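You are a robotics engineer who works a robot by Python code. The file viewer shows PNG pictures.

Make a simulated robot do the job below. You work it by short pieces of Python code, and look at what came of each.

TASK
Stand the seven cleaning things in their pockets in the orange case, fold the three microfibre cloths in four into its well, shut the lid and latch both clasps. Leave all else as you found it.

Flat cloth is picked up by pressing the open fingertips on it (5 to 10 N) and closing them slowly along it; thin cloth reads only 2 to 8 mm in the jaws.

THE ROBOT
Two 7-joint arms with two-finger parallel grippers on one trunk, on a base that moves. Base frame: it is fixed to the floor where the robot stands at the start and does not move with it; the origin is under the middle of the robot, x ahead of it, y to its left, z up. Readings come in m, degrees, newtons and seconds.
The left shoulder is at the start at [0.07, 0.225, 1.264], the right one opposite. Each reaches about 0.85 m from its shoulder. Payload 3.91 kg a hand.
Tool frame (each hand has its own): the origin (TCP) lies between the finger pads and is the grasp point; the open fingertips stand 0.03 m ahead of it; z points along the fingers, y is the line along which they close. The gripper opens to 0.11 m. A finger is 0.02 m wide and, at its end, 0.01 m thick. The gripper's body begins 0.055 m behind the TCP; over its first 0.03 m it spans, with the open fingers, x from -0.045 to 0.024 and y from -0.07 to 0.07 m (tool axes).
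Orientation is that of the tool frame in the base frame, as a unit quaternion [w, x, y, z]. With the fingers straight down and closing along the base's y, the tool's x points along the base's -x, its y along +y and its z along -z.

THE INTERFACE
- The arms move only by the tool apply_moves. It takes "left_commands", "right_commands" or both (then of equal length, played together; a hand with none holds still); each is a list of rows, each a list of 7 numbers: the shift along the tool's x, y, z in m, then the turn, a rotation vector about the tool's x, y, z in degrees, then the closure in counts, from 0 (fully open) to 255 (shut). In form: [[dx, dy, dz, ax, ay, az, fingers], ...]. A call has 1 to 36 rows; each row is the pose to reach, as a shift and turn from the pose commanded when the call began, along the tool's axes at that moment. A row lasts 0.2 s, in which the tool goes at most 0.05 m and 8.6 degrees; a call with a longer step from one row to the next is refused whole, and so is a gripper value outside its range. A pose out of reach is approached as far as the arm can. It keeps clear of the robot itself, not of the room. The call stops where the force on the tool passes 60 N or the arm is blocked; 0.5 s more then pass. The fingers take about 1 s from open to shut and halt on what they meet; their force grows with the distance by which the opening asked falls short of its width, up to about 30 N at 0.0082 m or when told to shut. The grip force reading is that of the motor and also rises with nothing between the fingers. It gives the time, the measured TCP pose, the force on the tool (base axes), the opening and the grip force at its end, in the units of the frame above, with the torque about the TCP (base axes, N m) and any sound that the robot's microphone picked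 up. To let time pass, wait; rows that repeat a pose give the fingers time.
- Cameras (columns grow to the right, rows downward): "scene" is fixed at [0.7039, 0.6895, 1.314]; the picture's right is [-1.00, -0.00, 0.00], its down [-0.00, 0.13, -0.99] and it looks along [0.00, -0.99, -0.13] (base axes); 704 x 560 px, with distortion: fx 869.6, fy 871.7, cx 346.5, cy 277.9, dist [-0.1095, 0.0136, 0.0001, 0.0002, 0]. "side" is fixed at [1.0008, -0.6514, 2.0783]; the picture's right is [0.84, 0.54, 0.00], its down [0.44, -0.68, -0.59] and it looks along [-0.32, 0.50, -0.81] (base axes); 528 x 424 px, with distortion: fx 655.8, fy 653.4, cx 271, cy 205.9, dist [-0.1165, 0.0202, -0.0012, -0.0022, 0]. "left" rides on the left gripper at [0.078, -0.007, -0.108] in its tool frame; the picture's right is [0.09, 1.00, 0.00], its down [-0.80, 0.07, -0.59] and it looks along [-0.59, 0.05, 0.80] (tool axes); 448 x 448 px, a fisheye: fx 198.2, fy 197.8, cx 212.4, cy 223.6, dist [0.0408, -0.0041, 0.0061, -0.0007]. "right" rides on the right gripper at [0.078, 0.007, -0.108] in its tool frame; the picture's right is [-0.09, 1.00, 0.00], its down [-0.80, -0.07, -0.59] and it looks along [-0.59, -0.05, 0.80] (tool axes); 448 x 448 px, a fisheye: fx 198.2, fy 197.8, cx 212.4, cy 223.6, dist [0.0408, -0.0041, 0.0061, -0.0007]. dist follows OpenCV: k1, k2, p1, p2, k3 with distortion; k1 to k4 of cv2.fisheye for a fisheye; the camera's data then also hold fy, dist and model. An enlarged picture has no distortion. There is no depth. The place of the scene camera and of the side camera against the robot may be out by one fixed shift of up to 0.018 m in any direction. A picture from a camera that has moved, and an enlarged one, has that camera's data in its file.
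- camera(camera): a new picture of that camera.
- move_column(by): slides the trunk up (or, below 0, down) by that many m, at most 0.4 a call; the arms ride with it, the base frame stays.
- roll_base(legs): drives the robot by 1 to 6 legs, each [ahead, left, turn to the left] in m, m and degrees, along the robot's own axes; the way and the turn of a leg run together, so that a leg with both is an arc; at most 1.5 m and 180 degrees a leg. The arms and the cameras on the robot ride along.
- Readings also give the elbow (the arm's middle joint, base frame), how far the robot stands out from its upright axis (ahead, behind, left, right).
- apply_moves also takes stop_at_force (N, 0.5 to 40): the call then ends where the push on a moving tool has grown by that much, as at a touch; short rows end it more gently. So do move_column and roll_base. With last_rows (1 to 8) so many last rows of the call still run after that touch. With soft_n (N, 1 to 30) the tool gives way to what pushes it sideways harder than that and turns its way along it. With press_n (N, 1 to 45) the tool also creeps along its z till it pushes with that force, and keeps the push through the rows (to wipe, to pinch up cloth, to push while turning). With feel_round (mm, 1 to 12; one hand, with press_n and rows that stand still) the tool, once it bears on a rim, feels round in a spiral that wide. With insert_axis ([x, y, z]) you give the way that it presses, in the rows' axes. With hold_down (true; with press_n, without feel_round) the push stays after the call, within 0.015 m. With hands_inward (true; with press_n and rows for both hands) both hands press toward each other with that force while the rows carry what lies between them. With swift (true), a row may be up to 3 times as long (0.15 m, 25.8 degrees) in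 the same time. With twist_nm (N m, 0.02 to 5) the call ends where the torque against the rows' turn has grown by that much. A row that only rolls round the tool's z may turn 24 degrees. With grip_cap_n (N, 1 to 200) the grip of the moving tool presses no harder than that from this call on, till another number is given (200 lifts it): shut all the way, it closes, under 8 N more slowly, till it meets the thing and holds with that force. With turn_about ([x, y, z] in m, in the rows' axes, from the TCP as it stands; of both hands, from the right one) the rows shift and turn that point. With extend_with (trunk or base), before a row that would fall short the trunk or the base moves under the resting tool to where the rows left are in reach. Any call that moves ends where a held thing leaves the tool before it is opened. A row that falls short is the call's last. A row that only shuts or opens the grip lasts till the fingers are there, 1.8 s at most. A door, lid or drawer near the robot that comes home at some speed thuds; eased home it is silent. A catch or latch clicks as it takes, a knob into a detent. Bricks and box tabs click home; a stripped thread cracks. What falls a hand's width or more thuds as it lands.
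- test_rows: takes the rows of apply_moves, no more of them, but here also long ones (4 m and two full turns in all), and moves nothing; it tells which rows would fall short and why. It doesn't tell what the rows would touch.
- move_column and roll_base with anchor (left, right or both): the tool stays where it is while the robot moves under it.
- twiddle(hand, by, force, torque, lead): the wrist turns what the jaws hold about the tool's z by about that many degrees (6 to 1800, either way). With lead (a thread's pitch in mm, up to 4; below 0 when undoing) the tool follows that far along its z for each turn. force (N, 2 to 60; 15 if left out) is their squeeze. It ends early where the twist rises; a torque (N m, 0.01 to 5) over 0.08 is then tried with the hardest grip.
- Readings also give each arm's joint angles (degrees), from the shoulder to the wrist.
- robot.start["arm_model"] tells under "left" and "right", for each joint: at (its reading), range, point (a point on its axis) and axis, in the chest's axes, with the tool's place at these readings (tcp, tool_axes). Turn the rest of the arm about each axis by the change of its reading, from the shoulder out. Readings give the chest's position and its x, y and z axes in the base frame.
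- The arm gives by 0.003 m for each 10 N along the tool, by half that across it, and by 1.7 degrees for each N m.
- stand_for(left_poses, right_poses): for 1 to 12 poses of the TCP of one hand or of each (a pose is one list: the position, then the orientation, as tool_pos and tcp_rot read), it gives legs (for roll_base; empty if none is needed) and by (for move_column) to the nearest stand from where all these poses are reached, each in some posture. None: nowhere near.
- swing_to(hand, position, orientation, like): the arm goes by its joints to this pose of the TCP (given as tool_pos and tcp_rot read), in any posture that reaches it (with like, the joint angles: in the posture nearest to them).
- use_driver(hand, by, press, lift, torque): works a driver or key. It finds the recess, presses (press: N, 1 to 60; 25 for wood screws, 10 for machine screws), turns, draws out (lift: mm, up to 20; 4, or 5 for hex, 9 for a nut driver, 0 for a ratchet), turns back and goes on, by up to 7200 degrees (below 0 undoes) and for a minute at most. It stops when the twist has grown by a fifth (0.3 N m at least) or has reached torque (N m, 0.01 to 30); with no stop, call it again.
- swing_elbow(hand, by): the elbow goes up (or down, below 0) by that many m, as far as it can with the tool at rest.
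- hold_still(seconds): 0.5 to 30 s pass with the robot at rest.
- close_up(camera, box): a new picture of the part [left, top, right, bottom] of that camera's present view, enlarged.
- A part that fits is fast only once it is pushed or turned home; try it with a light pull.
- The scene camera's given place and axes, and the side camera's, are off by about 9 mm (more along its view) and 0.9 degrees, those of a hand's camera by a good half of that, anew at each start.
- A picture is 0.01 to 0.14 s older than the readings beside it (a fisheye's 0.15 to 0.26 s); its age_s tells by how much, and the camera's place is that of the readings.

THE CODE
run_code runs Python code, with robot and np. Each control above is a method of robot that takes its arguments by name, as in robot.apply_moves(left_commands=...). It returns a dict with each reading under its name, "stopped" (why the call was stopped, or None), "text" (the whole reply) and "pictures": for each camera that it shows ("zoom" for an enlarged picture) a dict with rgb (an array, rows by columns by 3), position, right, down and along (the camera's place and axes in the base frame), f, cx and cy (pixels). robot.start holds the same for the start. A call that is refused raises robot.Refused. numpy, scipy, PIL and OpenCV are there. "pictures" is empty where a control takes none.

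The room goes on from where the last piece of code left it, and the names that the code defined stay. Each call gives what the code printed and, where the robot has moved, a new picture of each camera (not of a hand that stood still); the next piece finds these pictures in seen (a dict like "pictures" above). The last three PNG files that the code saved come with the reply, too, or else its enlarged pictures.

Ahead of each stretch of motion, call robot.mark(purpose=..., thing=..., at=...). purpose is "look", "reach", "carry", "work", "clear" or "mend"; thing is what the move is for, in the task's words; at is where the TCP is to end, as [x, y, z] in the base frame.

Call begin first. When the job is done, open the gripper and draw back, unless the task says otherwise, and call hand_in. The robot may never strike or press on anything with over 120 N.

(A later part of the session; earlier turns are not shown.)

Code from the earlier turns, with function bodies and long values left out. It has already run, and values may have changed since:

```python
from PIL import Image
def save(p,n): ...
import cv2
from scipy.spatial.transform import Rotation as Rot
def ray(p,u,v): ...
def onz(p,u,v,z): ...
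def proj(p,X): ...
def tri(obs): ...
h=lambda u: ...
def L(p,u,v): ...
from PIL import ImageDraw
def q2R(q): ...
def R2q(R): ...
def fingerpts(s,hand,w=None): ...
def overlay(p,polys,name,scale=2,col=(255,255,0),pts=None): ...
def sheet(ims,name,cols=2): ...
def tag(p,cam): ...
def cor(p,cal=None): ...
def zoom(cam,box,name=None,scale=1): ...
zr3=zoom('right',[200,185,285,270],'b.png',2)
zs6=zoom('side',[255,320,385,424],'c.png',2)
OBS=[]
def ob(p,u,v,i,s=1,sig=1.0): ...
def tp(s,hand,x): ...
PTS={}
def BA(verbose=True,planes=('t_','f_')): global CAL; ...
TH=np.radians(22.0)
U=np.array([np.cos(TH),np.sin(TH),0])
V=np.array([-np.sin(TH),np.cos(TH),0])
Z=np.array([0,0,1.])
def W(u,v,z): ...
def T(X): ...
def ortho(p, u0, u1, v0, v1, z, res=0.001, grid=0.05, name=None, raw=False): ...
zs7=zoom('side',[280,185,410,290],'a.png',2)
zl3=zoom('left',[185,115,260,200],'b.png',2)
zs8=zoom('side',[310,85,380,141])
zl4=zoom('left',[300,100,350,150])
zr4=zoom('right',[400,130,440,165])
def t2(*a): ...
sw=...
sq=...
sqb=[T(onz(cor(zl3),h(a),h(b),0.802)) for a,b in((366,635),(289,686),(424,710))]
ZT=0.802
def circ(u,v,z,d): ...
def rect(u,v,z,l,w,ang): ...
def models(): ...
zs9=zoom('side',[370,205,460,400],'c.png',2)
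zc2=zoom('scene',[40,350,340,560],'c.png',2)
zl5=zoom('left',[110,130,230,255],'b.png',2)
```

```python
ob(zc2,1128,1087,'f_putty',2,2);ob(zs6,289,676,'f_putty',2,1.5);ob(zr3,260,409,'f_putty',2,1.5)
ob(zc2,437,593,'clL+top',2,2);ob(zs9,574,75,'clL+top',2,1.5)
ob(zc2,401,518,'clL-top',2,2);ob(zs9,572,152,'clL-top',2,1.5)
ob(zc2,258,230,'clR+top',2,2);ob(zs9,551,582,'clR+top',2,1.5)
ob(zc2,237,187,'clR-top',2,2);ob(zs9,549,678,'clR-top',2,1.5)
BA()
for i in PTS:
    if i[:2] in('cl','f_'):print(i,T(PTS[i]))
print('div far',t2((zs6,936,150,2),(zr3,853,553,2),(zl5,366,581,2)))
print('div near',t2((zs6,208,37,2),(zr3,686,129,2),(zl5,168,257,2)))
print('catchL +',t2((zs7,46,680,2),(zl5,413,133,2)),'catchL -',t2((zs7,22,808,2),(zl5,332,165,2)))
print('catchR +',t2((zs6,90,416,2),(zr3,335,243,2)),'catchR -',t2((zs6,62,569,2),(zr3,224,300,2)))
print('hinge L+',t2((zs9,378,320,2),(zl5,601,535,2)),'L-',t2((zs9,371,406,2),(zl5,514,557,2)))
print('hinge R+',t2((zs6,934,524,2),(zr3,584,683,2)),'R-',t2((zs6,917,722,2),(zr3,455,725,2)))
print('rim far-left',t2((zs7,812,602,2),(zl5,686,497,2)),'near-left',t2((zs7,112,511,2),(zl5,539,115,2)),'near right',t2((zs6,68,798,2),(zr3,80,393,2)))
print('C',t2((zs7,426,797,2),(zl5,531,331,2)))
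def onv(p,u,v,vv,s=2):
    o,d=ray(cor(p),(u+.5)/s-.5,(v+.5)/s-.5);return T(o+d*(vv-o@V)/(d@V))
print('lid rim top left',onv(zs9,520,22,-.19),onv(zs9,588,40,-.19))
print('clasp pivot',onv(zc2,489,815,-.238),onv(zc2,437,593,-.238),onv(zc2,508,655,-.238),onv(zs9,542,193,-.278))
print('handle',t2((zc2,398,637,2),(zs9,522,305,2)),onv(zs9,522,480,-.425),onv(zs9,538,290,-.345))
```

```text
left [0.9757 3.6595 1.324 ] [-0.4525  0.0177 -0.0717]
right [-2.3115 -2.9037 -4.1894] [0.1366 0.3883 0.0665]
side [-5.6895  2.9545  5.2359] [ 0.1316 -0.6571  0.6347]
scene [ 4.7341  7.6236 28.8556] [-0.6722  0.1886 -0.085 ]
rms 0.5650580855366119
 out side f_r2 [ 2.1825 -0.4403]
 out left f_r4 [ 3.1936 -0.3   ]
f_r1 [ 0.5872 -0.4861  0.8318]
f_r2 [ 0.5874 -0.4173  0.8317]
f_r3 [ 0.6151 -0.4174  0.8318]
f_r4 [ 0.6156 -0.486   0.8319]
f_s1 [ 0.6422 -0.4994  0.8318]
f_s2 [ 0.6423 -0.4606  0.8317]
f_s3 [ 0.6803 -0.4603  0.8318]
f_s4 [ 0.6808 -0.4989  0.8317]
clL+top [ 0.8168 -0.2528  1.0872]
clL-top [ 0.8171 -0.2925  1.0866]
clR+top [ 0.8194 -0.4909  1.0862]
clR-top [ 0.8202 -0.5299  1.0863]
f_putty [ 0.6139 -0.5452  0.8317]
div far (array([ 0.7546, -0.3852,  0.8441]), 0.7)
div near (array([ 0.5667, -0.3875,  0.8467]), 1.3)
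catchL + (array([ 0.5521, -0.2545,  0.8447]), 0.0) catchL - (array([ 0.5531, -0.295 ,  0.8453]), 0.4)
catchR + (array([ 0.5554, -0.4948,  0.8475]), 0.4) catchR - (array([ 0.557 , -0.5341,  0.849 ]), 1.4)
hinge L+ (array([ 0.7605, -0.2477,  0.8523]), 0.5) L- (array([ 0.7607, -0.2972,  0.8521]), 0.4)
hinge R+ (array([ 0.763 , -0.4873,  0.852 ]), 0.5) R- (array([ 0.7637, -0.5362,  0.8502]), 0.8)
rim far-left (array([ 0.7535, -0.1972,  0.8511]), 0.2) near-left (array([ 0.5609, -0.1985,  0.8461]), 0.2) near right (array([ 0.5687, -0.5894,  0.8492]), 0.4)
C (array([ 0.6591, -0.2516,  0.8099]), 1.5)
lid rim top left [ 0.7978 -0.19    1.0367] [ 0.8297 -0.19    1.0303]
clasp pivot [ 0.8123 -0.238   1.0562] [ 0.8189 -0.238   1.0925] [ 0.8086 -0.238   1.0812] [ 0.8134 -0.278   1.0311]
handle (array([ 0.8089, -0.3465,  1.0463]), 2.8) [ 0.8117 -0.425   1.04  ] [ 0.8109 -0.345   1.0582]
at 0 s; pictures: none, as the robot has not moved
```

```python
AM=robot.start['arm_model']
def fk(hand,q,full=False):
    m=AM[hand];R=np.eye(3);t=np.zeros(3);pts=[];axs=[]
    for i in range(7):
        a=np.array(m['axis'][i]);a/=np.linalg.norm(a);p=np.array(m['point'][i])
        pts.append(R@p+t);axs.append(R@a)
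        Ri=Rot.from_rotvec(a*np.radians(q[i]-m['at'][i])).as_matrix()
        t=t+R@(p-Ri@p);R=R@Ri
    P=R@np.array(m['tcp'])+t;Rt=R@np.array(m['tool_axes']).T
    return (P,Rt,np.array(pts),np.array(axs)) if full else (P,Rt)
def ik(hand,P,R,q0,it=80,mid=0.0):
    rg=np.array(AM[hand]['range']);q=np.array(q0,float)
    for k in range(it):
        p,r,pts,ax=fk(hand,q,True)
        e=np.concatenate([P-p,0.2*Rot.from_matrix(R@r.T).as_rotvec()])
        if np.linalg.norm(e)<2e-4 and (mid==0 or k>25): break
        J=np.vstack([np.cross(ax,p-pts).T,0.2*ax.T])
        free=np.ones(7,bool)
        for _ in range(3):
            Jf=J*free;Ji=Jf.T@np.linalg.inv(Jf@Jf.T+1e-4*np.eye(6));dq=Ji@e
            if mid and k<22:
                x=(q-rg.mean(1))/(np.ptp(rg,axis=1)/2);dq+=(np.eye(7)-Ji@Jf)@(-mid*x**5*free)
            dq=np.degrees(dq);dq*=min(1,15/max(1e-9,np.abs(dq).max()))
            bad=((q+dq<rg[:,0])|(q+dq>rg[:,1]))&free
            if not bad.any():break
            q[bad]=np.clip(q+dq,rg[:,0],rg[:,1])[bad];free&=~bad;dq[:]=0
        q=np.clip(q+dq,rg[:,0],rg[:,1])
    return q,np.linalg.norm(e)
def ori(yaw=0,lean=0,roll=0):
    # fingers down; yaw (deg, ccw) from the table frame; lean>0: wrist leans toward the camera side (robot)
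    R0=np.stack([-U,V,-Z],1)
    return Rot.from_rotvec(Z*np.radians(yaw)).as_matrix()@R0@Rot.from_rotvec([0,-np.radians(lean),0]).as_matrix()@Rot.from_rotvec([np.radians(roll),0,0]).as_matrix()
print(T(ori(0,15)[:,2]))
def chk(hand,stand,poses,q0=None,mid=0.5):
    bu,bv,hd,zc=stand
    Rc=Rot.from_rotvec(Z*(TH+np.radians(hd))).as_matrix();pc=W(bu,bv,zc)+Rc@[0.005,0,0]
    q=np.array(AM[hand]['at'] if q0 is None else q0)
    for n,(u,v,z),R in poses:
        q,e=ik(hand,Rc.T@(W(u,v,z)-pc),Rc.T@R,q,mid=mid)
        el=T(Rc@fk(hand,q,True)[2][3]+pc)
        print(f'{hand[0]} {n:10s} err {e*1000:5.1f}',q.round(0),el.round(2))
L15=ori(0,12)
poses=[('putty',(.56,-.146,.862),L15),('Pputty',(.614,-.545,.866),L15),('wipes',(.653,-.129,.862),L15),('Pwipes',(.711,-.545,.866),L15),('Pw up',(.711,-.545,.94),L15),
('swabs',(.755,-.071,.862),ori(-49,12)),('Psw',(.6,-.452,.866),L15),('sq',(.735,-.146,.862),ori(19,12)),('b2',(.67,-.055,.862),L15),('brush',(.62,.24,.862),L15),('brush40',(.62,.24,.862),ori(40,12)),('well',(.66,-.29,.86),ori())]
for zc in(1.264,1.15):
    print(zc);chk('right',(.25,.04,0,zc),poses)
```

```text
[ 0.2588  0.     -0.9659]
1.264
r putty      err  13.4 [-66. 147.  25. 135. -34. -27. 172.] [ 0.56 -0.34  1.35]
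r Pputty     err   0.0 [ -7. 100. -33.  89. -37.  10.  93.] [ 0.34 -0.48  1.3 ]
r wipes      err   0.0 [ 63.  50. -89. 115. -73. -34. 149.] [ 0.51 -0.4   1.17]
r Pwipes     err   0.0 [ 58.  77. -78.  67. -58.   3.  80.] [ 0.4  -0.47  1.22]
r Pw up      err   0.0 [ 69.  81. -78.  72. -69.   2.  81.] [ 0.38 -0.48  1.25]
r swabs      err  38.3 [ 44.  24. -53.  81. -84. -54. 172.] [ 0.52 -0.29  1.07]
r Psw        err   0.0 [ 19.  99. -56. 107. -41.  -4. 100.] [ 0.32 -0.48  1.3 ]
r sq         err   0.0 [ 66.  48. -86.  99. -67. -23. 115.] [ 0.52 -0.39  1.18]
r b2         err   0.0 [ 69.  34. -94. 107. -75. -32. 159.] [ 0.56 -0.33  1.17]
r brush      err   0.0 [ 61. -23. -88.  58. -84. -41. 168.] [ 0.56 -0.05  1.14]
r brush40    err   0.0 [ 63. -16. -90.  68. -76. -34. 127.] [ 0.57 -0.08  1.14]
r well       err   0.0 [ 70.  67. -92. 103. -71. -12. 124.] [ 0.44 -0.45  1.22]
1.15
r putty      err  10.7 [-66. 124.  55. 144. -68. -14. 172.] [ 0.49 -0.42  1.22]
r Pputty     err   0.0 [-46.  75.  53.  90. -84.  -8.  77.] [ 0.28 -0.48  1.1 ]
r wipes      err   0.0 [-58. 140.  46. 128. -56.  -5. 171.] [ 0.53 -0.36  1.27]
r Pwipes     err   0.0 [-33. 113.   2.  81. -48.  22.  99.] [ 0.4  -0.46  1.24]
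r Pw up      err   0.0 [-20. 118.  -4.  82. -54.  28.  99.] [ 0.39 -0.45  1.27]
r swabs      err 125.8 [-66. 147.  55.  95. -63.  17. 172.] [ 0.56 -0.33  1.25]
r Psw        err   0.0 [-55.  72.  59. 112. -84. -10.  95.] [ 0.26 -0.47  1.1 ]
r sq         err   0.0 [-58. 141.  42. 112. -49.   4. 139.] [ 0.53 -0.36  1.27]
r b2         err  18.5 [-66. 147.  57. 121. -59.  -3. 172.] [ 0.56 -0.33  1.25]
r brush      err 212.1 [-66. 147.  59. 133. -28. -13. 172.] [ 0.56 -0.33  1.25]
r brush40    err 197.1 [-66. 147.  67. 134. -38. -12. 146.] [ 0.56 -0.33  1.25]
r well       err   0.0 [-42. 125.  22. 116. -56.  12. 139.] [ 0.45 -0.42  1.27]
at 0 s; pictures: none, as the robot has not moved
```

```python
LAST=dict(robot.start)
def show(r,hands=('left','right')):
    global LAST
    LAST.update({k:v for k,v in r.items() if k not in('pictures',)})
    if r.get('stopped'): print('STOPPED:',r['stopped'])
    for hd in hands:
        R=q2R(LAST[hd+'_tcp_rot'])
        print(hd[0],'uvz',T(LAST[hd+'_tool_pos']),'z-ax',T(R[:,2]).round(3),'y-ang',round(np.degrees(np.arctan2(R[:,1]@V,R[:,1]@U)),1),'F',T(LAST[hd+'_wrist_force']).round(1),'w',LAST[hd+'_width'],'g',LAST[hd+'_grasp_force'],'q',np.round(LAST[hd+'_joint angles']).astype(int),'el',T(LAST[hd+'_elbow']).round(2))
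    ex={k:v for k,v in r.items() if not(k.startswith('left_') or k.startswith('right_') or k in('pictures','text','stopped','chest axes','stands out','trunk travel left (down, up)','chest position','robot x, y, heading'))}
    print(ex,'chest z',LAST['chest position'][2])
def leg_to(u,v,hd):
    x,y,a=LAST['robot x, y, heading'];a=np.radians(a)
    d=W(u,v,0)[:2]-[x,y];th=TH+np.radians(hd)-a
    b=a+th/2;c,s=np.cos(b),np.sin(b);k=1 if abs(th)<1e-6 else (th/2)/np.sin(th/2)
    return [float(k*(c*d[0]+s*d[1])),float(k*(-s*d[0]+c*d[1])),float(np.degrees(th))]
lg=leg_to(.25,.04,0);print(lg)
robot.mark(purpose='reach',thing='putty tub',at=W(.56,-.146,.862).tolist())
r=robot.roll_base(legs=[lg]);print(r['text']);show(r)
print(T([*r['robot x, y, heading'][:2],0]))
```

```text
[0.24148235059930342, 0.08850166305525048, 22.099999999999998]
clock: 2.9
left_tool_pos: [0.6751, 0.4453, 1.3102]
left_tcp_rot: [-0.001, -0.193, 0.981, 0.0]
left_wrist_force: [-0.8, -0.7, -2.3]
left_torque: [0.21, -0.27, 0.21]
left_width: 0.1099
left_grasp_force: 0.0
left_joint angles: [148.6, -2.1, -146.0, 63.7, -84.1, 74.4, 126.8]
left_elbow: [0.367, 0.413, 1.511]
right_tool_pos: [0.7619, 0.0376, 1.2493]
right_tcp_rot: [-0.002, -0.193, 0.981, 0.001]
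right_wrist_force: [-0.6, 0.7, -1.3]
right_torque: [0.01, -0.03, 0.04]
right_width: 0.1099
right_grasp_force: 0.1
right_joint angles: [-19.5, 146.3, 32.7, 96.8, -81.6, 51.2, 127.6]
right_elbow: [0.525, -0.156, 1.499]
trunk travel left (down, up): [-0.759, 0.181]
robot x, y, heading: [0.219, 0.1364, 22.3]
stands out: [0.59, 0.26, 0.29, 0.46]
chest position: [0.2275, 0.1354, 1.2637]
chest axes: [[0.9259, 0.3778, -0.0048], [-0.3778, 0.9259, 0.0006], [0.0047, 0.0012, 1.0]]
l uvz [0.7928 0.16   1.3102] z-ax [-0.002  0.    -1.   ] y-ang 90.3 F [-1.  -0.3 -2.3] w 0.1099 g 0.0 q [ 149   -2 -146   64  -84   74  127] el [0.49 0.25 1.51]
r uvz [ 0.7205 -0.2506  1.2493] z-ax [-0.004  0.003 -1.   ] y-ang 90.3 F [-0.3  0.9 -1.3] w 0.1099 g 0.1 q [-20 146  33  97 -82  51 128] el [ 0.43 -0.34  1.5 ]
{'clock': 2.9} chest z 1.2637
[0.2541 0.0444 0.    ]
at 3 s; pictures: scene, right, left, side
```

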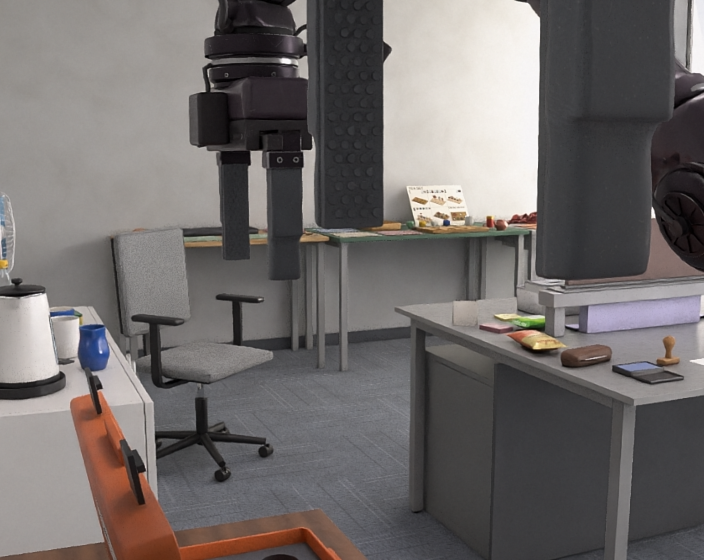

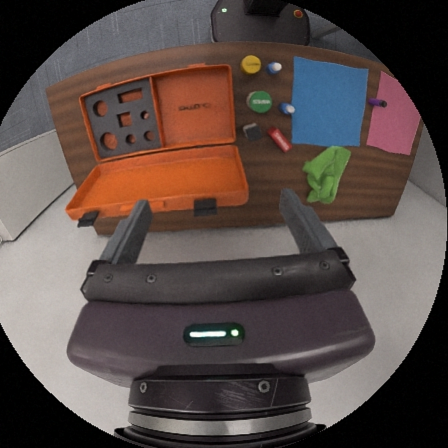

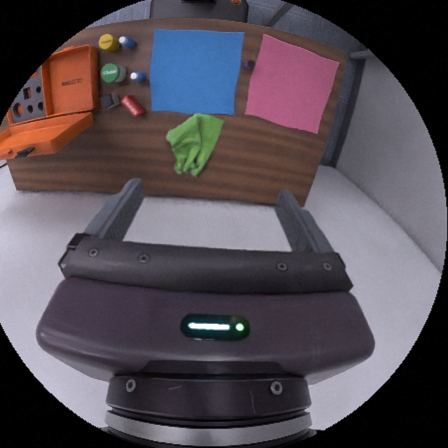

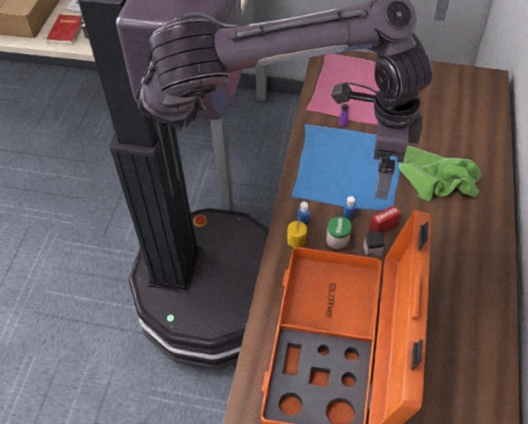

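```python
def zat(cam,X,half,name=None,scale=2):
    p=tag(robot.camera(camera=cam)['pictures'][cam],cam)
    u,v=proj(cor(p),X)[0];H,Wd=p['rgb'].shape[:2];hv=half*H/Wd
    u=np.clip(u,half,Wd-half);v=np.clip(v,hv,H-hv)
    return zoom(cam,[u-half,v-hv,u+half,v+hv],name,scale)
def crops(p,ids,r=16,sc=6):
    # small magnified crops round predicted points; centre = prediction
    out=[]
    for i in ids:
        u,v=proj(cor(p),PTS[i])[0]
        M=np.array([[1/sc,0,u-r],[0,1/sc,v-r]])
        a=cv2.warpAffine(p['rgb'],M,(2*r*sc,2*r*sc),flags=cv2.INTER_CUBIC|cv2.WARP_INVERSE_MAP)
        im=Image.fromarray(a);d=ImageDraw.Draw(im);c=r*sc
        for a_,b_ in(((c-30,c),(c-12,c)),((c+12,c),(c+30,c)),((c,c-30),(c,c-12)),((c,c+12),(c,c+30))): d.line([a_,b_],fill=(255,255,0))
        d.text((3,3),i,fill=(255,255,255));out.append(im)
    return out
r1a=zat('right',W(.66,-.48,.83),42,'a.png');r1b=zat('right',W(.66,-.1,.83),55,'b.png');l1a=zat('left',W(.65,.22,.8),100,'c.png')
r1c=zat('right',W(.65,.1,.8),60)
```

```text
at 3 s; pictures: a.png, b.png, c.png
```

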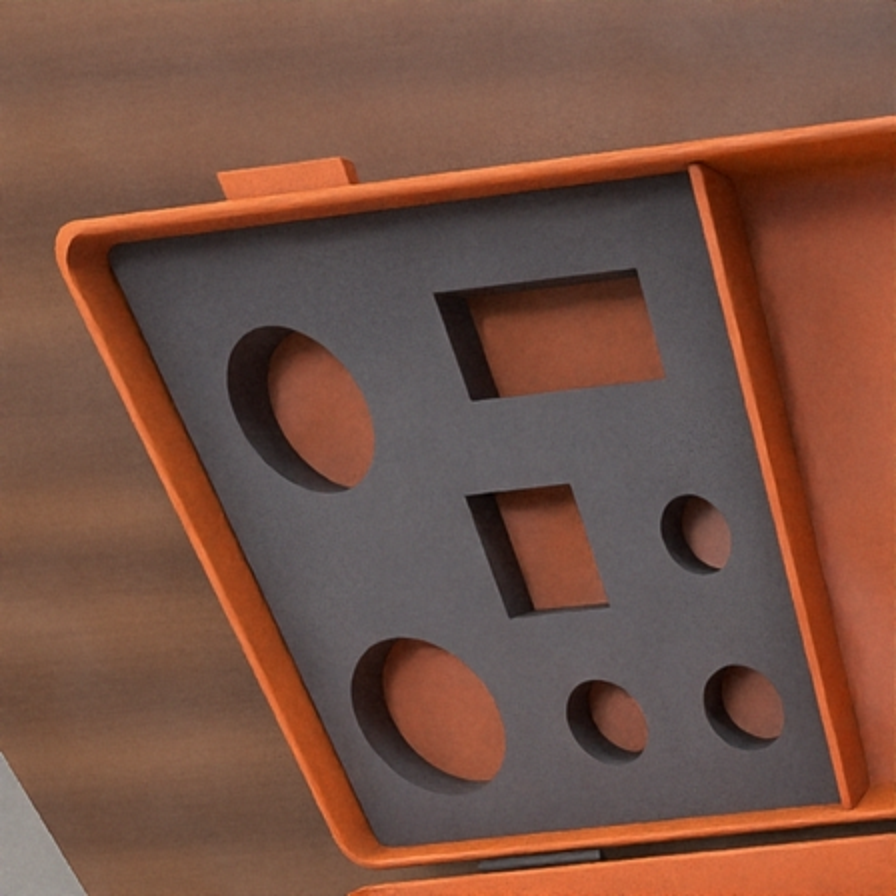

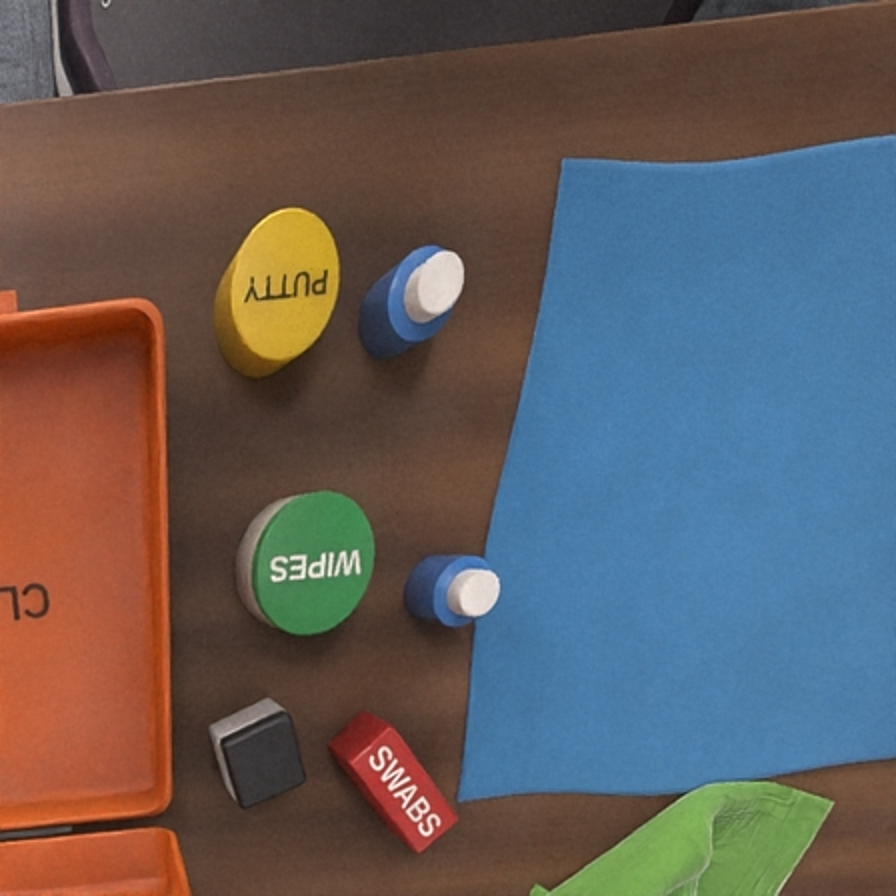

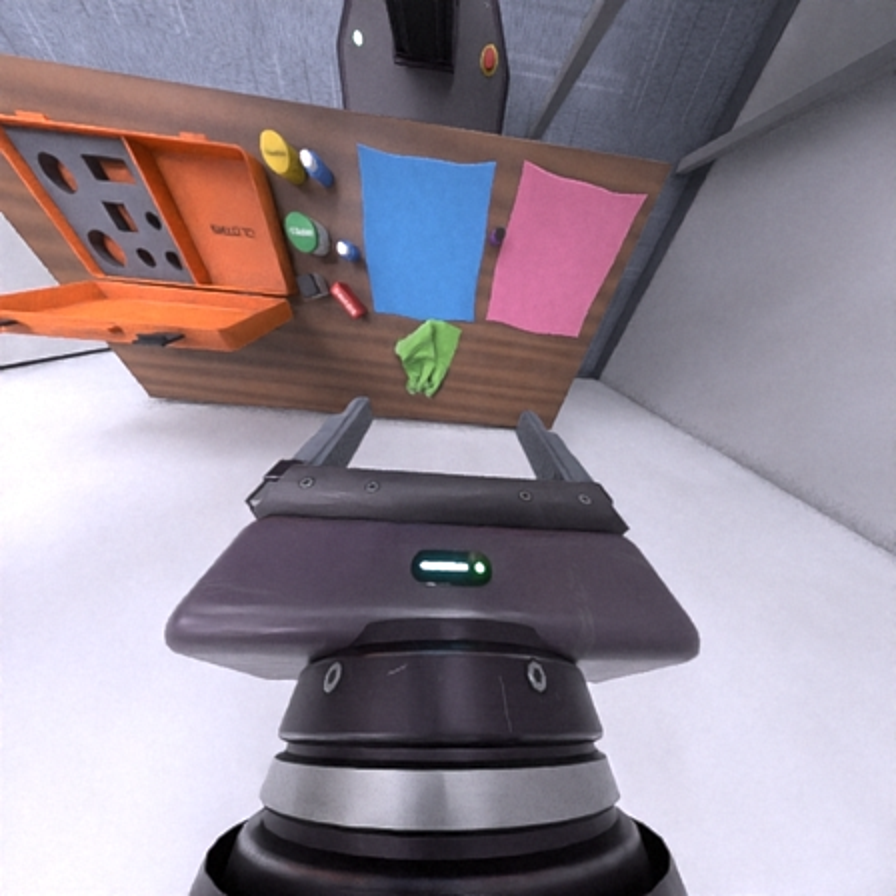

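```python
for i,u,v in(('f_r1',433,293),('f_r2',637,268),('f_r3',665,379),('f_r4',471,401),('f_s1',465,495),('f_s2',571,484),('f_s3',610,606),('f_s4',510,618),('f_putty',302,410)): ob(r1a,u,v,i,2)
for i,u,v in(('t_bnr',562,158),('t_bfr',458,801),('g1',834,802),('putty',286,287),('wipes',316,562)): ob(r1b,u,v,i,2)
for i,u,v in(('t_bnr',358,144),('t_bnl',496,162),('t_bfl',474,321),('t_bfr',374,311),('t_pnr',525,160),('t_pnl',646,195),('t_pfl',579,337),('t_pfr',486,320)): ob(l1a,u,v,i,2)
for i,a in(('b1',((zs7,197,159),(zl3,376,197),(r1b,440,280))),('b2',((zs7,571,114),(zl3,580,514),(r1b,479,592))),
  ('putty',((zs7,141,352),(zl3,181,222))),('wipes',((zs7,481,332),(zl3,334,526))),
  ('sw1',((zs7,743,252),(zl3,513,684),(r1b,390,728))),('sw2',((zs7,926,161),(zl3,679,770),(r1b,458,819))),('sw3',((zs7,977,219),(zl3,637,824),(r1b,418,854))),('sw4',((zs7,795,311),(zl3,486,735),(r1b,351,760))),
  ('sq',((zs7,764,432),(zl3,357,760),(r1b,265,760)))):
    for p,u,v in a: ob(p,u,v,i,2)
ob(zs8,264,155,'brush');ob(zl4,230,242,'brush');ob(l1a,498,235,'brush',2);ob(zr4,1407-1056,397,'brush')
OBS[:]=[o for o in OBS if not(o[3]=='f_r4' and o[0]['cam']=='left')]
BA()
for i in PTS: print(i,T(PTS[i]))
```

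```text
left [0.8108 3.7064 0.7183] [-0.4793  0.0953  0.0037]
right [-2.3656 -2.9152 -4.1714] [0.1669 0.3924 0.0817]
side [-5.22    1.8896  2.868 ] [ 0.0749 -0.6545  0.5826]
scene [ 3.8414  7.9315 26.1097] [-0.6835  0.1999 -0.1439]
rms 0.5777276095656992
 out right btn [-2.1444 -0.8553]
 out left wipes [ 0.1229 -2.4675]
 out right sw1 [-2.2089 -1.0853]
btn [-0.0069  0.2049  0.2619]
f_r1 [ 0.588  -0.4863  0.83  ]
f_r2 [ 0.5878 -0.4172  0.83  ]
f_r3 [ 0.6161 -0.4174  0.83  ]
f_r4 [ 0.6169 -0.4858  0.83  ]
f_s1 [ 0.6431 -0.4996  0.83  ]
f_s2 [ 0.6432 -0.4606  0.83  ]
f_s3 [ 0.6813 -0.4602  0.83  ]
f_s4 [ 0.682 -0.499  0.83 ]
g1 [0.7958 0.1971 0.8007]
putty [ 0.561  -0.1455  0.8474]
t_bfl [0.7736 0.2258 0.8012]
t_bfr [ 0.7765 -0.0217  0.8015]
t_bnl [0.5214 0.2247 0.8012]
t_bnr [ 0.5255 -0.0231  0.801 ]
t_pfl [0.7831 0.5034 0.8011]
t_pfr [0.7667 0.2577 0.8011]
t_pnl [0.5336 0.5253 0.8011]
t_pnr [0.5158 0.2777 0.8012]
wipes [ 0.6545 -0.128   0.8558]
clL+top [ 0.8182 -0.252   1.0864]
clL-top [ 0.8185 -0.2917  1.0858]
clR+top [ 0.8208 -0.4906  1.0853]
clR-top [ 0.8216 -0.5297  1.0854]
f_putty [ 0.6148 -0.5453  0.83  ]
b1 [ 0.5676 -0.0893  0.8665]
b2 [ 0.671  -0.0542  0.8659]
brush [0.6213 0.2427 0.87  ]
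sq [ 0.7364 -0.1451  0.8526]
sw1 [ 0.7245 -0.0866  0.8555]
sw2 [ 0.7739 -0.0401  0.8492]
sw3 [ 0.7901 -0.0584  0.8493]
sw4 [ 0.7411 -0.1006  0.8502]
at 3 s; pictures: none, as the robot has not moved
```

```python
from scipy.spatial.transform import Slerp
GR={'left':0,'right':0}
def cnt(w): return float(np.clip(255*(1-w/0.11),0,255))
def cur(hand): return np.array(LAST[hand+'_tool_pos'],float),q2R(LAST[hand+'_tcp_rot'])
def torows(hand,poses,start=None):
    p0,R0=start or cur(hand)
    return [[*map(float,R0.T@(p-p0)),*map(float,np.degrees(Rot.from_matrix(R0.T@R).as_rotvec())),float(g)] for p,R,g in poses]
def path(hand,wps,step=0.04,rstep=7.5,blend=0.03,n=None,start=None,g0=None,ease=True):
    # wps: (uvz, R or None, closure or None[, speed factor]); corners are rounded, ends eased
    p0,R0=start or cur(hand);g=GR[hand] if g0 is None else g0
    P=[p0];Rs=[R0];G=[g];S=[]
    for w_ in wps:
        P.append(W(*w_[0]));Rs.append(Rs[-1] if w_[1] is None else w_[1]);G.append(G[-1] if w_[2] is None else w_[2]);S.append(w_[3] if len(w_)>3 else 1)
    P=np.array(P);RR=Rot.from_matrix(np.array(Rs))
    dur=np.array([max(np.linalg.norm(P[i+1]-P[i])/(step*S[i]),np.degrees((RR[i].inv()*RR[i+1]).magnitude())/rstep,0.3) for i in range(len(S))])
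    tk=np.concatenate([[0],np.cumsum(dur)]);sl=Slerp(tk,RR)
    wd=max(blend/step,1e-3)   # moving average over time rounds corners and eases the ends
    tot=tk[-1]+2*wd*0.75
    N=n or int(np.ceil(tot));out=[]
    for k in range(1,N+1):
        t=k/N*tot-wd*0.75
        ts=np.clip(t+np.linspace(-1,1,15)*wd*0.75,0,tk[-1])
        p=np.array([np.interp(ts,tk,P[:,j]).mean() for j in range(3)])
        out.append((p,sl(ts).mean().as_matrix(),float(np.interp(np.clip(t,0,tk[-1]),tk,G))))
    out[-1]=(P[-1],Rs[-1],G[-1])
    return out
def run(left=None,right=None,quiet=False,**kw):
    a={}
    if left and right:
        n=max(len(left),len(right));left=left+[left[-1]]*(n-len(left));right=right+[right[-1]]*(n-len(right))
    if left: a['left_commands']=torows('left',left)
    if right: a['right_commands']=torows('right',right)
    r=robot.apply_moves(**a,**kw)
    if left: GR['left']=left[-1][2]
    if right: GR['right']=right[-1][2]
    show(r,[] if quiet else [k for k,x in(('left',left),('right',right)) if x]);return r
def test(hand,wps):
    rows=torows(hand,[(W(*w_[0]),w_[1],0) for w_ in wps])
    r=robot.test_rows(**{hand+'_commands':rows});print(r['text'])
O=lambda y,l=10:ori(y,l)
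test('right',[((.56,-.146,.95),O(20)),((.56,-.146,.862),O(20)),((.56,-.146,.93),O(20)),((.614,-.545,.93),O(0)),((.614,-.545,.866),O(0)),((.614,-.545,.93),O(0)),
 ((.653,-.129,.93),O(20)),((.653,-.129,.862),O(20)),((.653,-.129,.93),O(20)),((.711,-.545,.93),O(0)),((.711,-.545,.866),O(0)),((.711,-.545,.94),O(0)),((.62,.24,.94),O(40)),((.62,.24,.862),O(40))])
```

```text
right hand would fall short: row 8, 13, 14 (row 8: joint 1, 2 at its end (1 is at the shoulder); short by 0.02 m and 0.0 degrees; the last pose is in reach with the trunk moved by -0.05 m; with extend_with the robot looks for a place from which the rows are in reach)
at 3 s; pictures: scene, side
```

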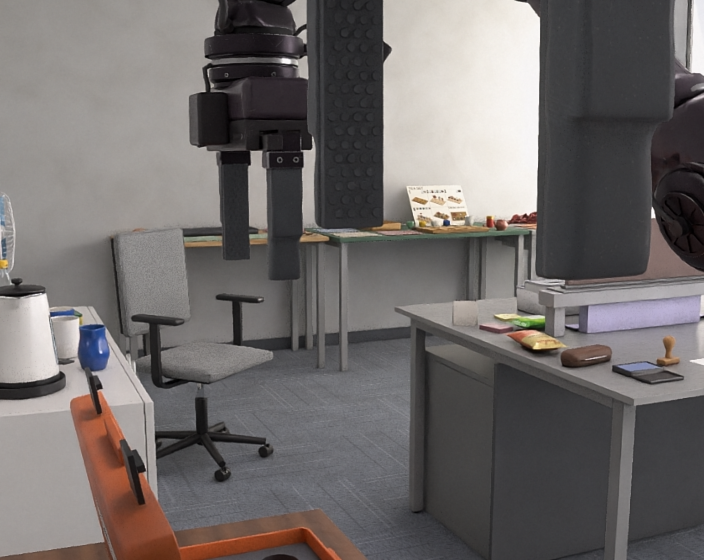

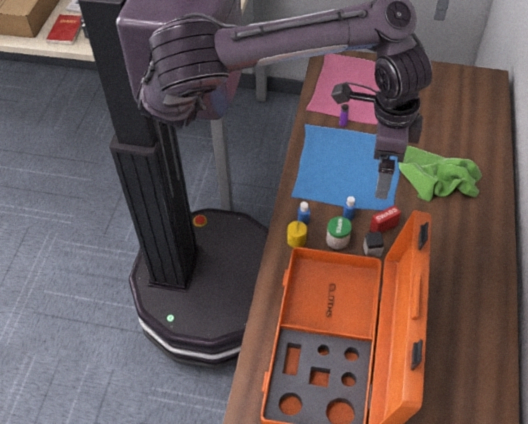

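```python
ZT=0.800
def chest():
    return np.array(LAST['chest position']),np.array(LAST['chest axes']).T
def ikw(hand,uvz,R,q0,mid=0.5):
    pc,Rc=chest();return ik(hand,Rc.T@(W(*uvz)-pc),Rc.T@R,q0,mid=mid)
def fkw(hand,q):
    pc,Rc=chest();p,R,pts,_=fk(hand,q,True);return T(Rc@p+pc),Rc@R,T(pts@Rc.T+pc)
print(fkw('right',LAST['right_joint angles'])[0],fkw('left',LAST['left_joint angles'])[0])
qn=[45,40,-65,115,-55,-25,120]
for n,uvz,R in(('wipes up',(.65,-.128,.96),O(20)),('wipes',(.655,-.128,.86),O(20)),('putty',(.56,-.146,.86),O(20)),('Pw',(.711,-.545,.866),O(0)),('Pp',(.614,-.545,.866),O(0)),('Psw',(.6,-.45,.866),O(90,0)),('sw',(.757,-.07,.86),O(41)),('brush',(.62,.243,.86),O(45)),('brush',(.62,.243,.93),O(45))):
    q,e=ikw('right',uvz,R,qn);print(n,q.round(),round(e,4),fkw('right',q)[2][3].round(2))
q1,e=ikw('right',(.64,-.128,.98),O(20),qn);q0=np.array(LAST['right_joint angles']);print(q1.round())
for t in np.linspace(0,1,9):
    p,R,pts=fkw('right',q0+(q1-q0)*t);print(p.round(3),T(R[:,2]).round(2),pts[3].round(2))
```

```text
[ 0.7154 -0.2495  1.2516] [0.7874 0.161  1.3125]
wipes up [  95.   53. -105.  126.  -73.  -12.  142.] 0.0 [ 0.52 -0.41  1.28]
wipes [ 66.  52. -91. 115. -69. -28. 127.] 0.0 [ 0.51 -0.41  1.18]
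putty [ 52.  63. -85. 131. -69. -38. 129.] 0.0 [ 0.45 -0.44  1.17]
Pw [ 51.  76. -67.  66. -63.   0.  78.] 0.0 [ 0.4  -0.47  1.21]
Pp [ 25.  95. -59.  88. -47.   7.  87.] 0.0 [ 0.33 -0.48  1.28]
Psw [ 40.  90. -66. 100. -64.  -4.   9.] 0.0 [ 0.35 -0.48  1.26]
sw [ 74.  34. -95.  90. -66. -15. 101.] 0.0 [ 0.58 -0.34  1.19]
brush [ 66. -17. -93.  67. -76. -29. 125.] 0.0 [ 0.58 -0.08  1.15]
brush [  85.  -18. -100.   76.  -74.  -10.  139.] 0.0 [ 0.6  -0.07  1.24]
[ 101.   54. -107.  130.  -74.   -9.  145.]
[ 0.715 -0.249  1.252] [-0.  0. -1.] [ 0.43 -0.34  1.5 ]
[ 0.684 -0.359  1.242] [ 0.09  0.01 -1.  ] [ 0.36 -0.39  1.48]
[ 0.648 -0.417  1.192] [ 0.14  0.08 -0.99] [ 0.32 -0.43  1.43]
[ 0.632 -0.417  1.121] [ 0.15  0.18 -0.97] [ 0.3  -0.46  1.37]
[ 0.636 -0.368  1.057] [ 0.13  0.27 -0.95] [ 0.31 -0.48  1.3 ]
[ 0.648 -0.289  1.015] [ 0.1   0.33 -0.94] [ 0.36 -0.48  1.26]
[ 0.653 -0.208  0.995] [ 0.07  0.32 -0.95] [ 0.41 -0.47  1.24]
[ 0.648 -0.149  0.985] [ 0.08  0.22 -0.97] [ 0.47 -0.45  1.25]
[ 0.64  -0.128  0.98 ] [ 0.16  0.06 -0.98] [ 0.52 -0.41  1.29]
at 3 s; pictures: none, as the robot has not moved
```

```python
O=lambda y,l=0:ori(y,l)
tgt=(.561,-.1455,.94)
q1,e=ikw('right',tgt,O(40),[66,52,-91,115,-69,-28,127]);print(q1.round(),e)
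ok=True
for t in np.linspace(0,1,9):
    p,R,pts=fkw('right',q0+(q1-q0)*t);print(p.round(3),T(R[:,2]).round(2),pts[3].round(2))
    if p[0]>.73 or p[2]<.93: ok=False
if ok and e<1e-3:
    robot.mark(purpose='reach',thing='putty tub',at=W(.561,-.1455,.86).tolist())
    r=robot.swing_to(hand='right',position=W(*tgt).tolist(),orientation=R2q(O(40)),like=q1.tolist());show(r,['right'])
    r2a=zat('right',W(.57,-.12,.83),80,'a.png')
```

```text
[  97.   55. -113.  136.  -75.   -9.  130.] 6.48722079391641e-12
[ 0.715 -0.249  1.252] [-0.  0. -1.] [ 0.43 -0.34  1.5 ]
[ 0.679 -0.36   1.234] [ 0.07  0.   -1.  ] [ 0.37 -0.39  1.48]
[ 0.637 -0.416  1.176] [ 0.08  0.07 -0.99] [ 0.32 -0.43  1.43]
[ 0.612 -0.411  1.099] [ 0.07  0.17 -0.98] [ 0.3  -0.46  1.37]
[ 0.605 -0.357  1.03 ] [ 0.03  0.27 -0.96] [ 0.31 -0.48  1.31]
[ 0.604 -0.278  0.985] [-0.03  0.31 -0.95] [ 0.35 -0.48  1.26]
[ 0.596 -0.201  0.961] [-0.07  0.29 -0.96] [ 0.41 -0.47  1.24]
[ 0.578 -0.152  0.948] [-0.07  0.18 -0.98] [ 0.47 -0.45  1.24]
[ 0.561 -0.145  0.94 ] [-0.  0. -1.] [ 0.52 -0.42  1.28]
r uvz [ 0.5609 -0.1454  0.94  ] z-ax [-0.002  0.002 -1.   ] y-ang 130.0 F [ 0.7 -0.8 -0.2] w 0.1099 g 0.2 q [  99   54 -114  137  -74   -9  130] el [ 0.52 -0.42  1.28]
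{'clock': 8.3} chest z 1.2636
at 8 s; pictures: scene, right, side, a.png
```

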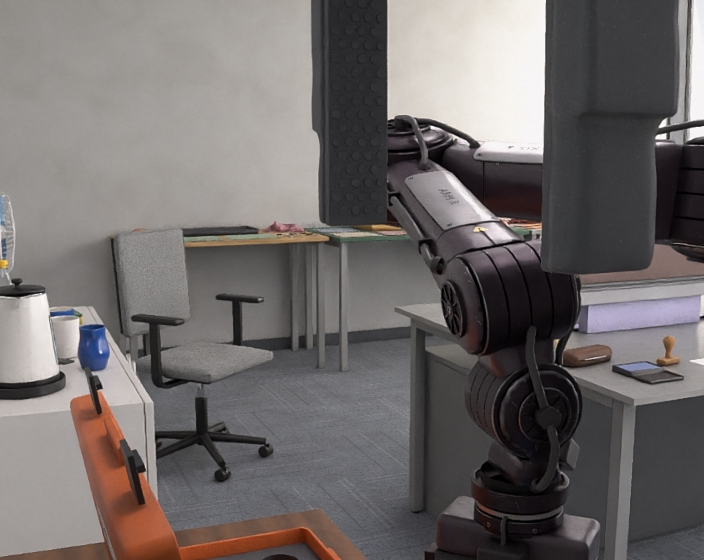

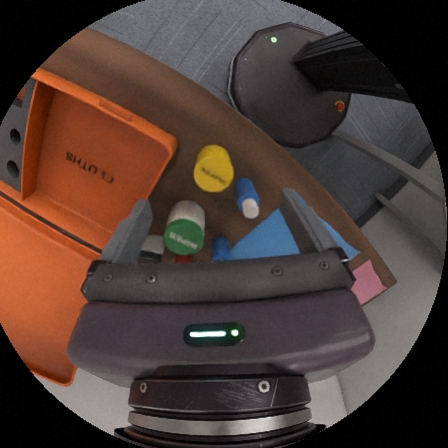

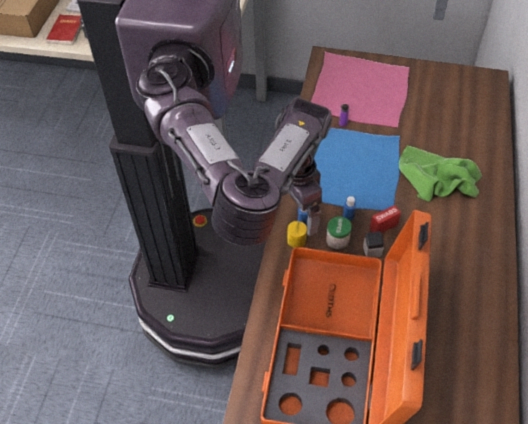

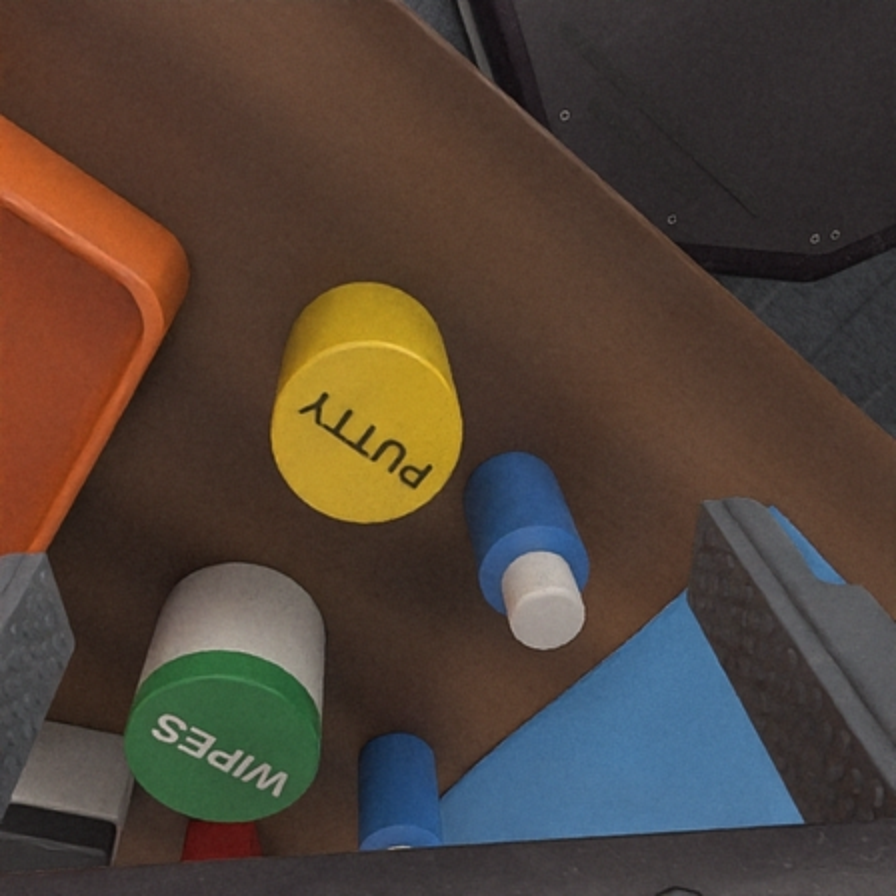

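```python
def cyl(u,v,d,*zs): return [circ(u,v,z,d) for z in zs]
M=cyl(.561,-.1455,.042,ZT,.8474)+cyl(.6545,-.128,.052,ZT,.856)+cyl(.5676,-.0893,.026,ZT,.845)+cyl(.5676,-.0893,.017,.8665)+cyl(.671,-.0542,.026,ZT,.845)
overlay(cor(r2a),M,'a.png',2)
for i,u,v in(('putty',366.5,432),('wipes',223,748),('b1',547,618)):
    print(i,T(onz(cor(r2a),h(u),h(v),PTS[i][2])),T(PTS[i]))
```

```text
putty [ 0.5596 -0.1468  0.8474] [ 0.561  -0.1455  0.8474]
wipes [ 0.6533 -0.129   0.8558] [ 0.6545 -0.128   0.8558]
b1 [ 0.5665 -0.0904  0.8665] [ 0.5676 -0.0893  0.8665]
at 8 s; pictures: a.png
```

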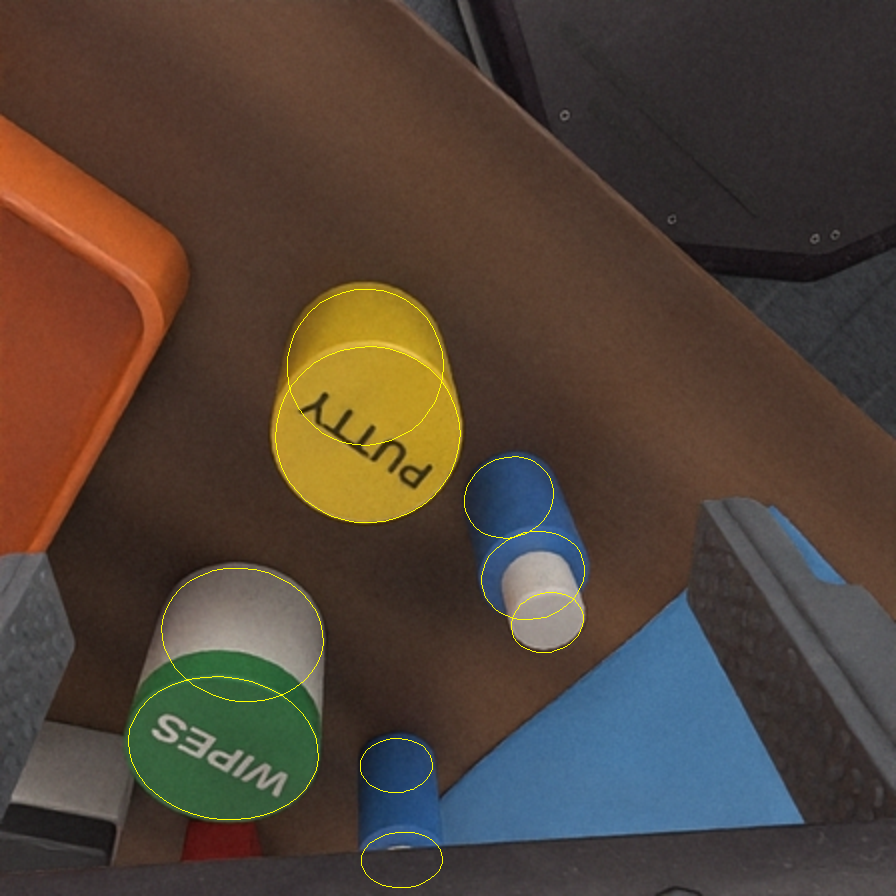

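```python
def setg(ps,g): return [(p,R,g) for p,R,_ in ps]
def grip(hand,cap=10):
    p,R=cur(hand)
    r=robot.apply_moves(**{hand+'_commands':[[0,0,0,0,0,0,255]]},grip_cap_n=cap);GR[hand]=255;show(r,[hand]);return r
ps=setg(path('right',[((.5605,-.146,.859),O(40),None)],step=.015,blend=.015),cnt(.058));print(len(ps))
run(right=ps)
grip('right',10)
PK={'putty':(.6148,-.5453),'wipes':(.712,-.5445),'bA':(.7185,-.4207),'bB':(.719,-.4755),'brush':(.661,-.4212),'sq':(.6624,-.4798),'sw':(.6022,-.4517)}
if .036<LAST['right_width']<.046:
    robot.mark(purpose='carry',thing='putty tub',at=W(*PK['putty'],.866).tolist())
    ps=path('right',[((.5605,-.146,.935),O(40),None,.7),((*PK['putty'],.935),O(0),None),((*PK['putty'],.905),O(0),None,.5)],blend=.04);print(len(ps))
    run(right=ps)
    r3a=zat('right',W(.64,-.5,.83),95,'a.png')
```

```text
7
r uvz [ 0.5605 -0.146   0.8593] z-ax [ 0.002  0.    -1.   ] y-ang 130.0 F [1.4 0.7 0.2] w 0.0582 g 0.1 q [  88   51 -121  128  -64  -21  123] el [ 0.53 -0.41  1.25]
{'clock': 10.2, "right joints allow a turn about the tool's z of": [50.0, -300.0]} chest z 1.2638
r uvz [ 0.5607 -0.1458  0.8593] z-ax [ 0.    -0.002 -1.   ] y-ang 129.8 F [ 1.7  0.6 -0.4] w 0.0435 g 7.4 q [  88   51 -121  128  -64  -21  123] el [ 0.53 -0.4   1.25]
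{'clock': 11.9, "right joints allow a turn about the tool's z of": [50.0, -300.0]} chest z 1.2638
16
r uvz [ 0.6155 -0.5457  0.904 ] z-ax [ 0.002 -0.    -1.   ] y-ang 90.1 F [ 0.1 -0.4 -0.6] w 0.0432 g 8.0 q [  93   90 -111   83  -72    2   83] el [ 0.35 -0.48  1.26]
{'clock': 15.6, "right joints allow a turn about the tool's z of": [90.0, -250.0]} chest z 1.264
at 16 s; pictures: scene, right, side, a.png
```

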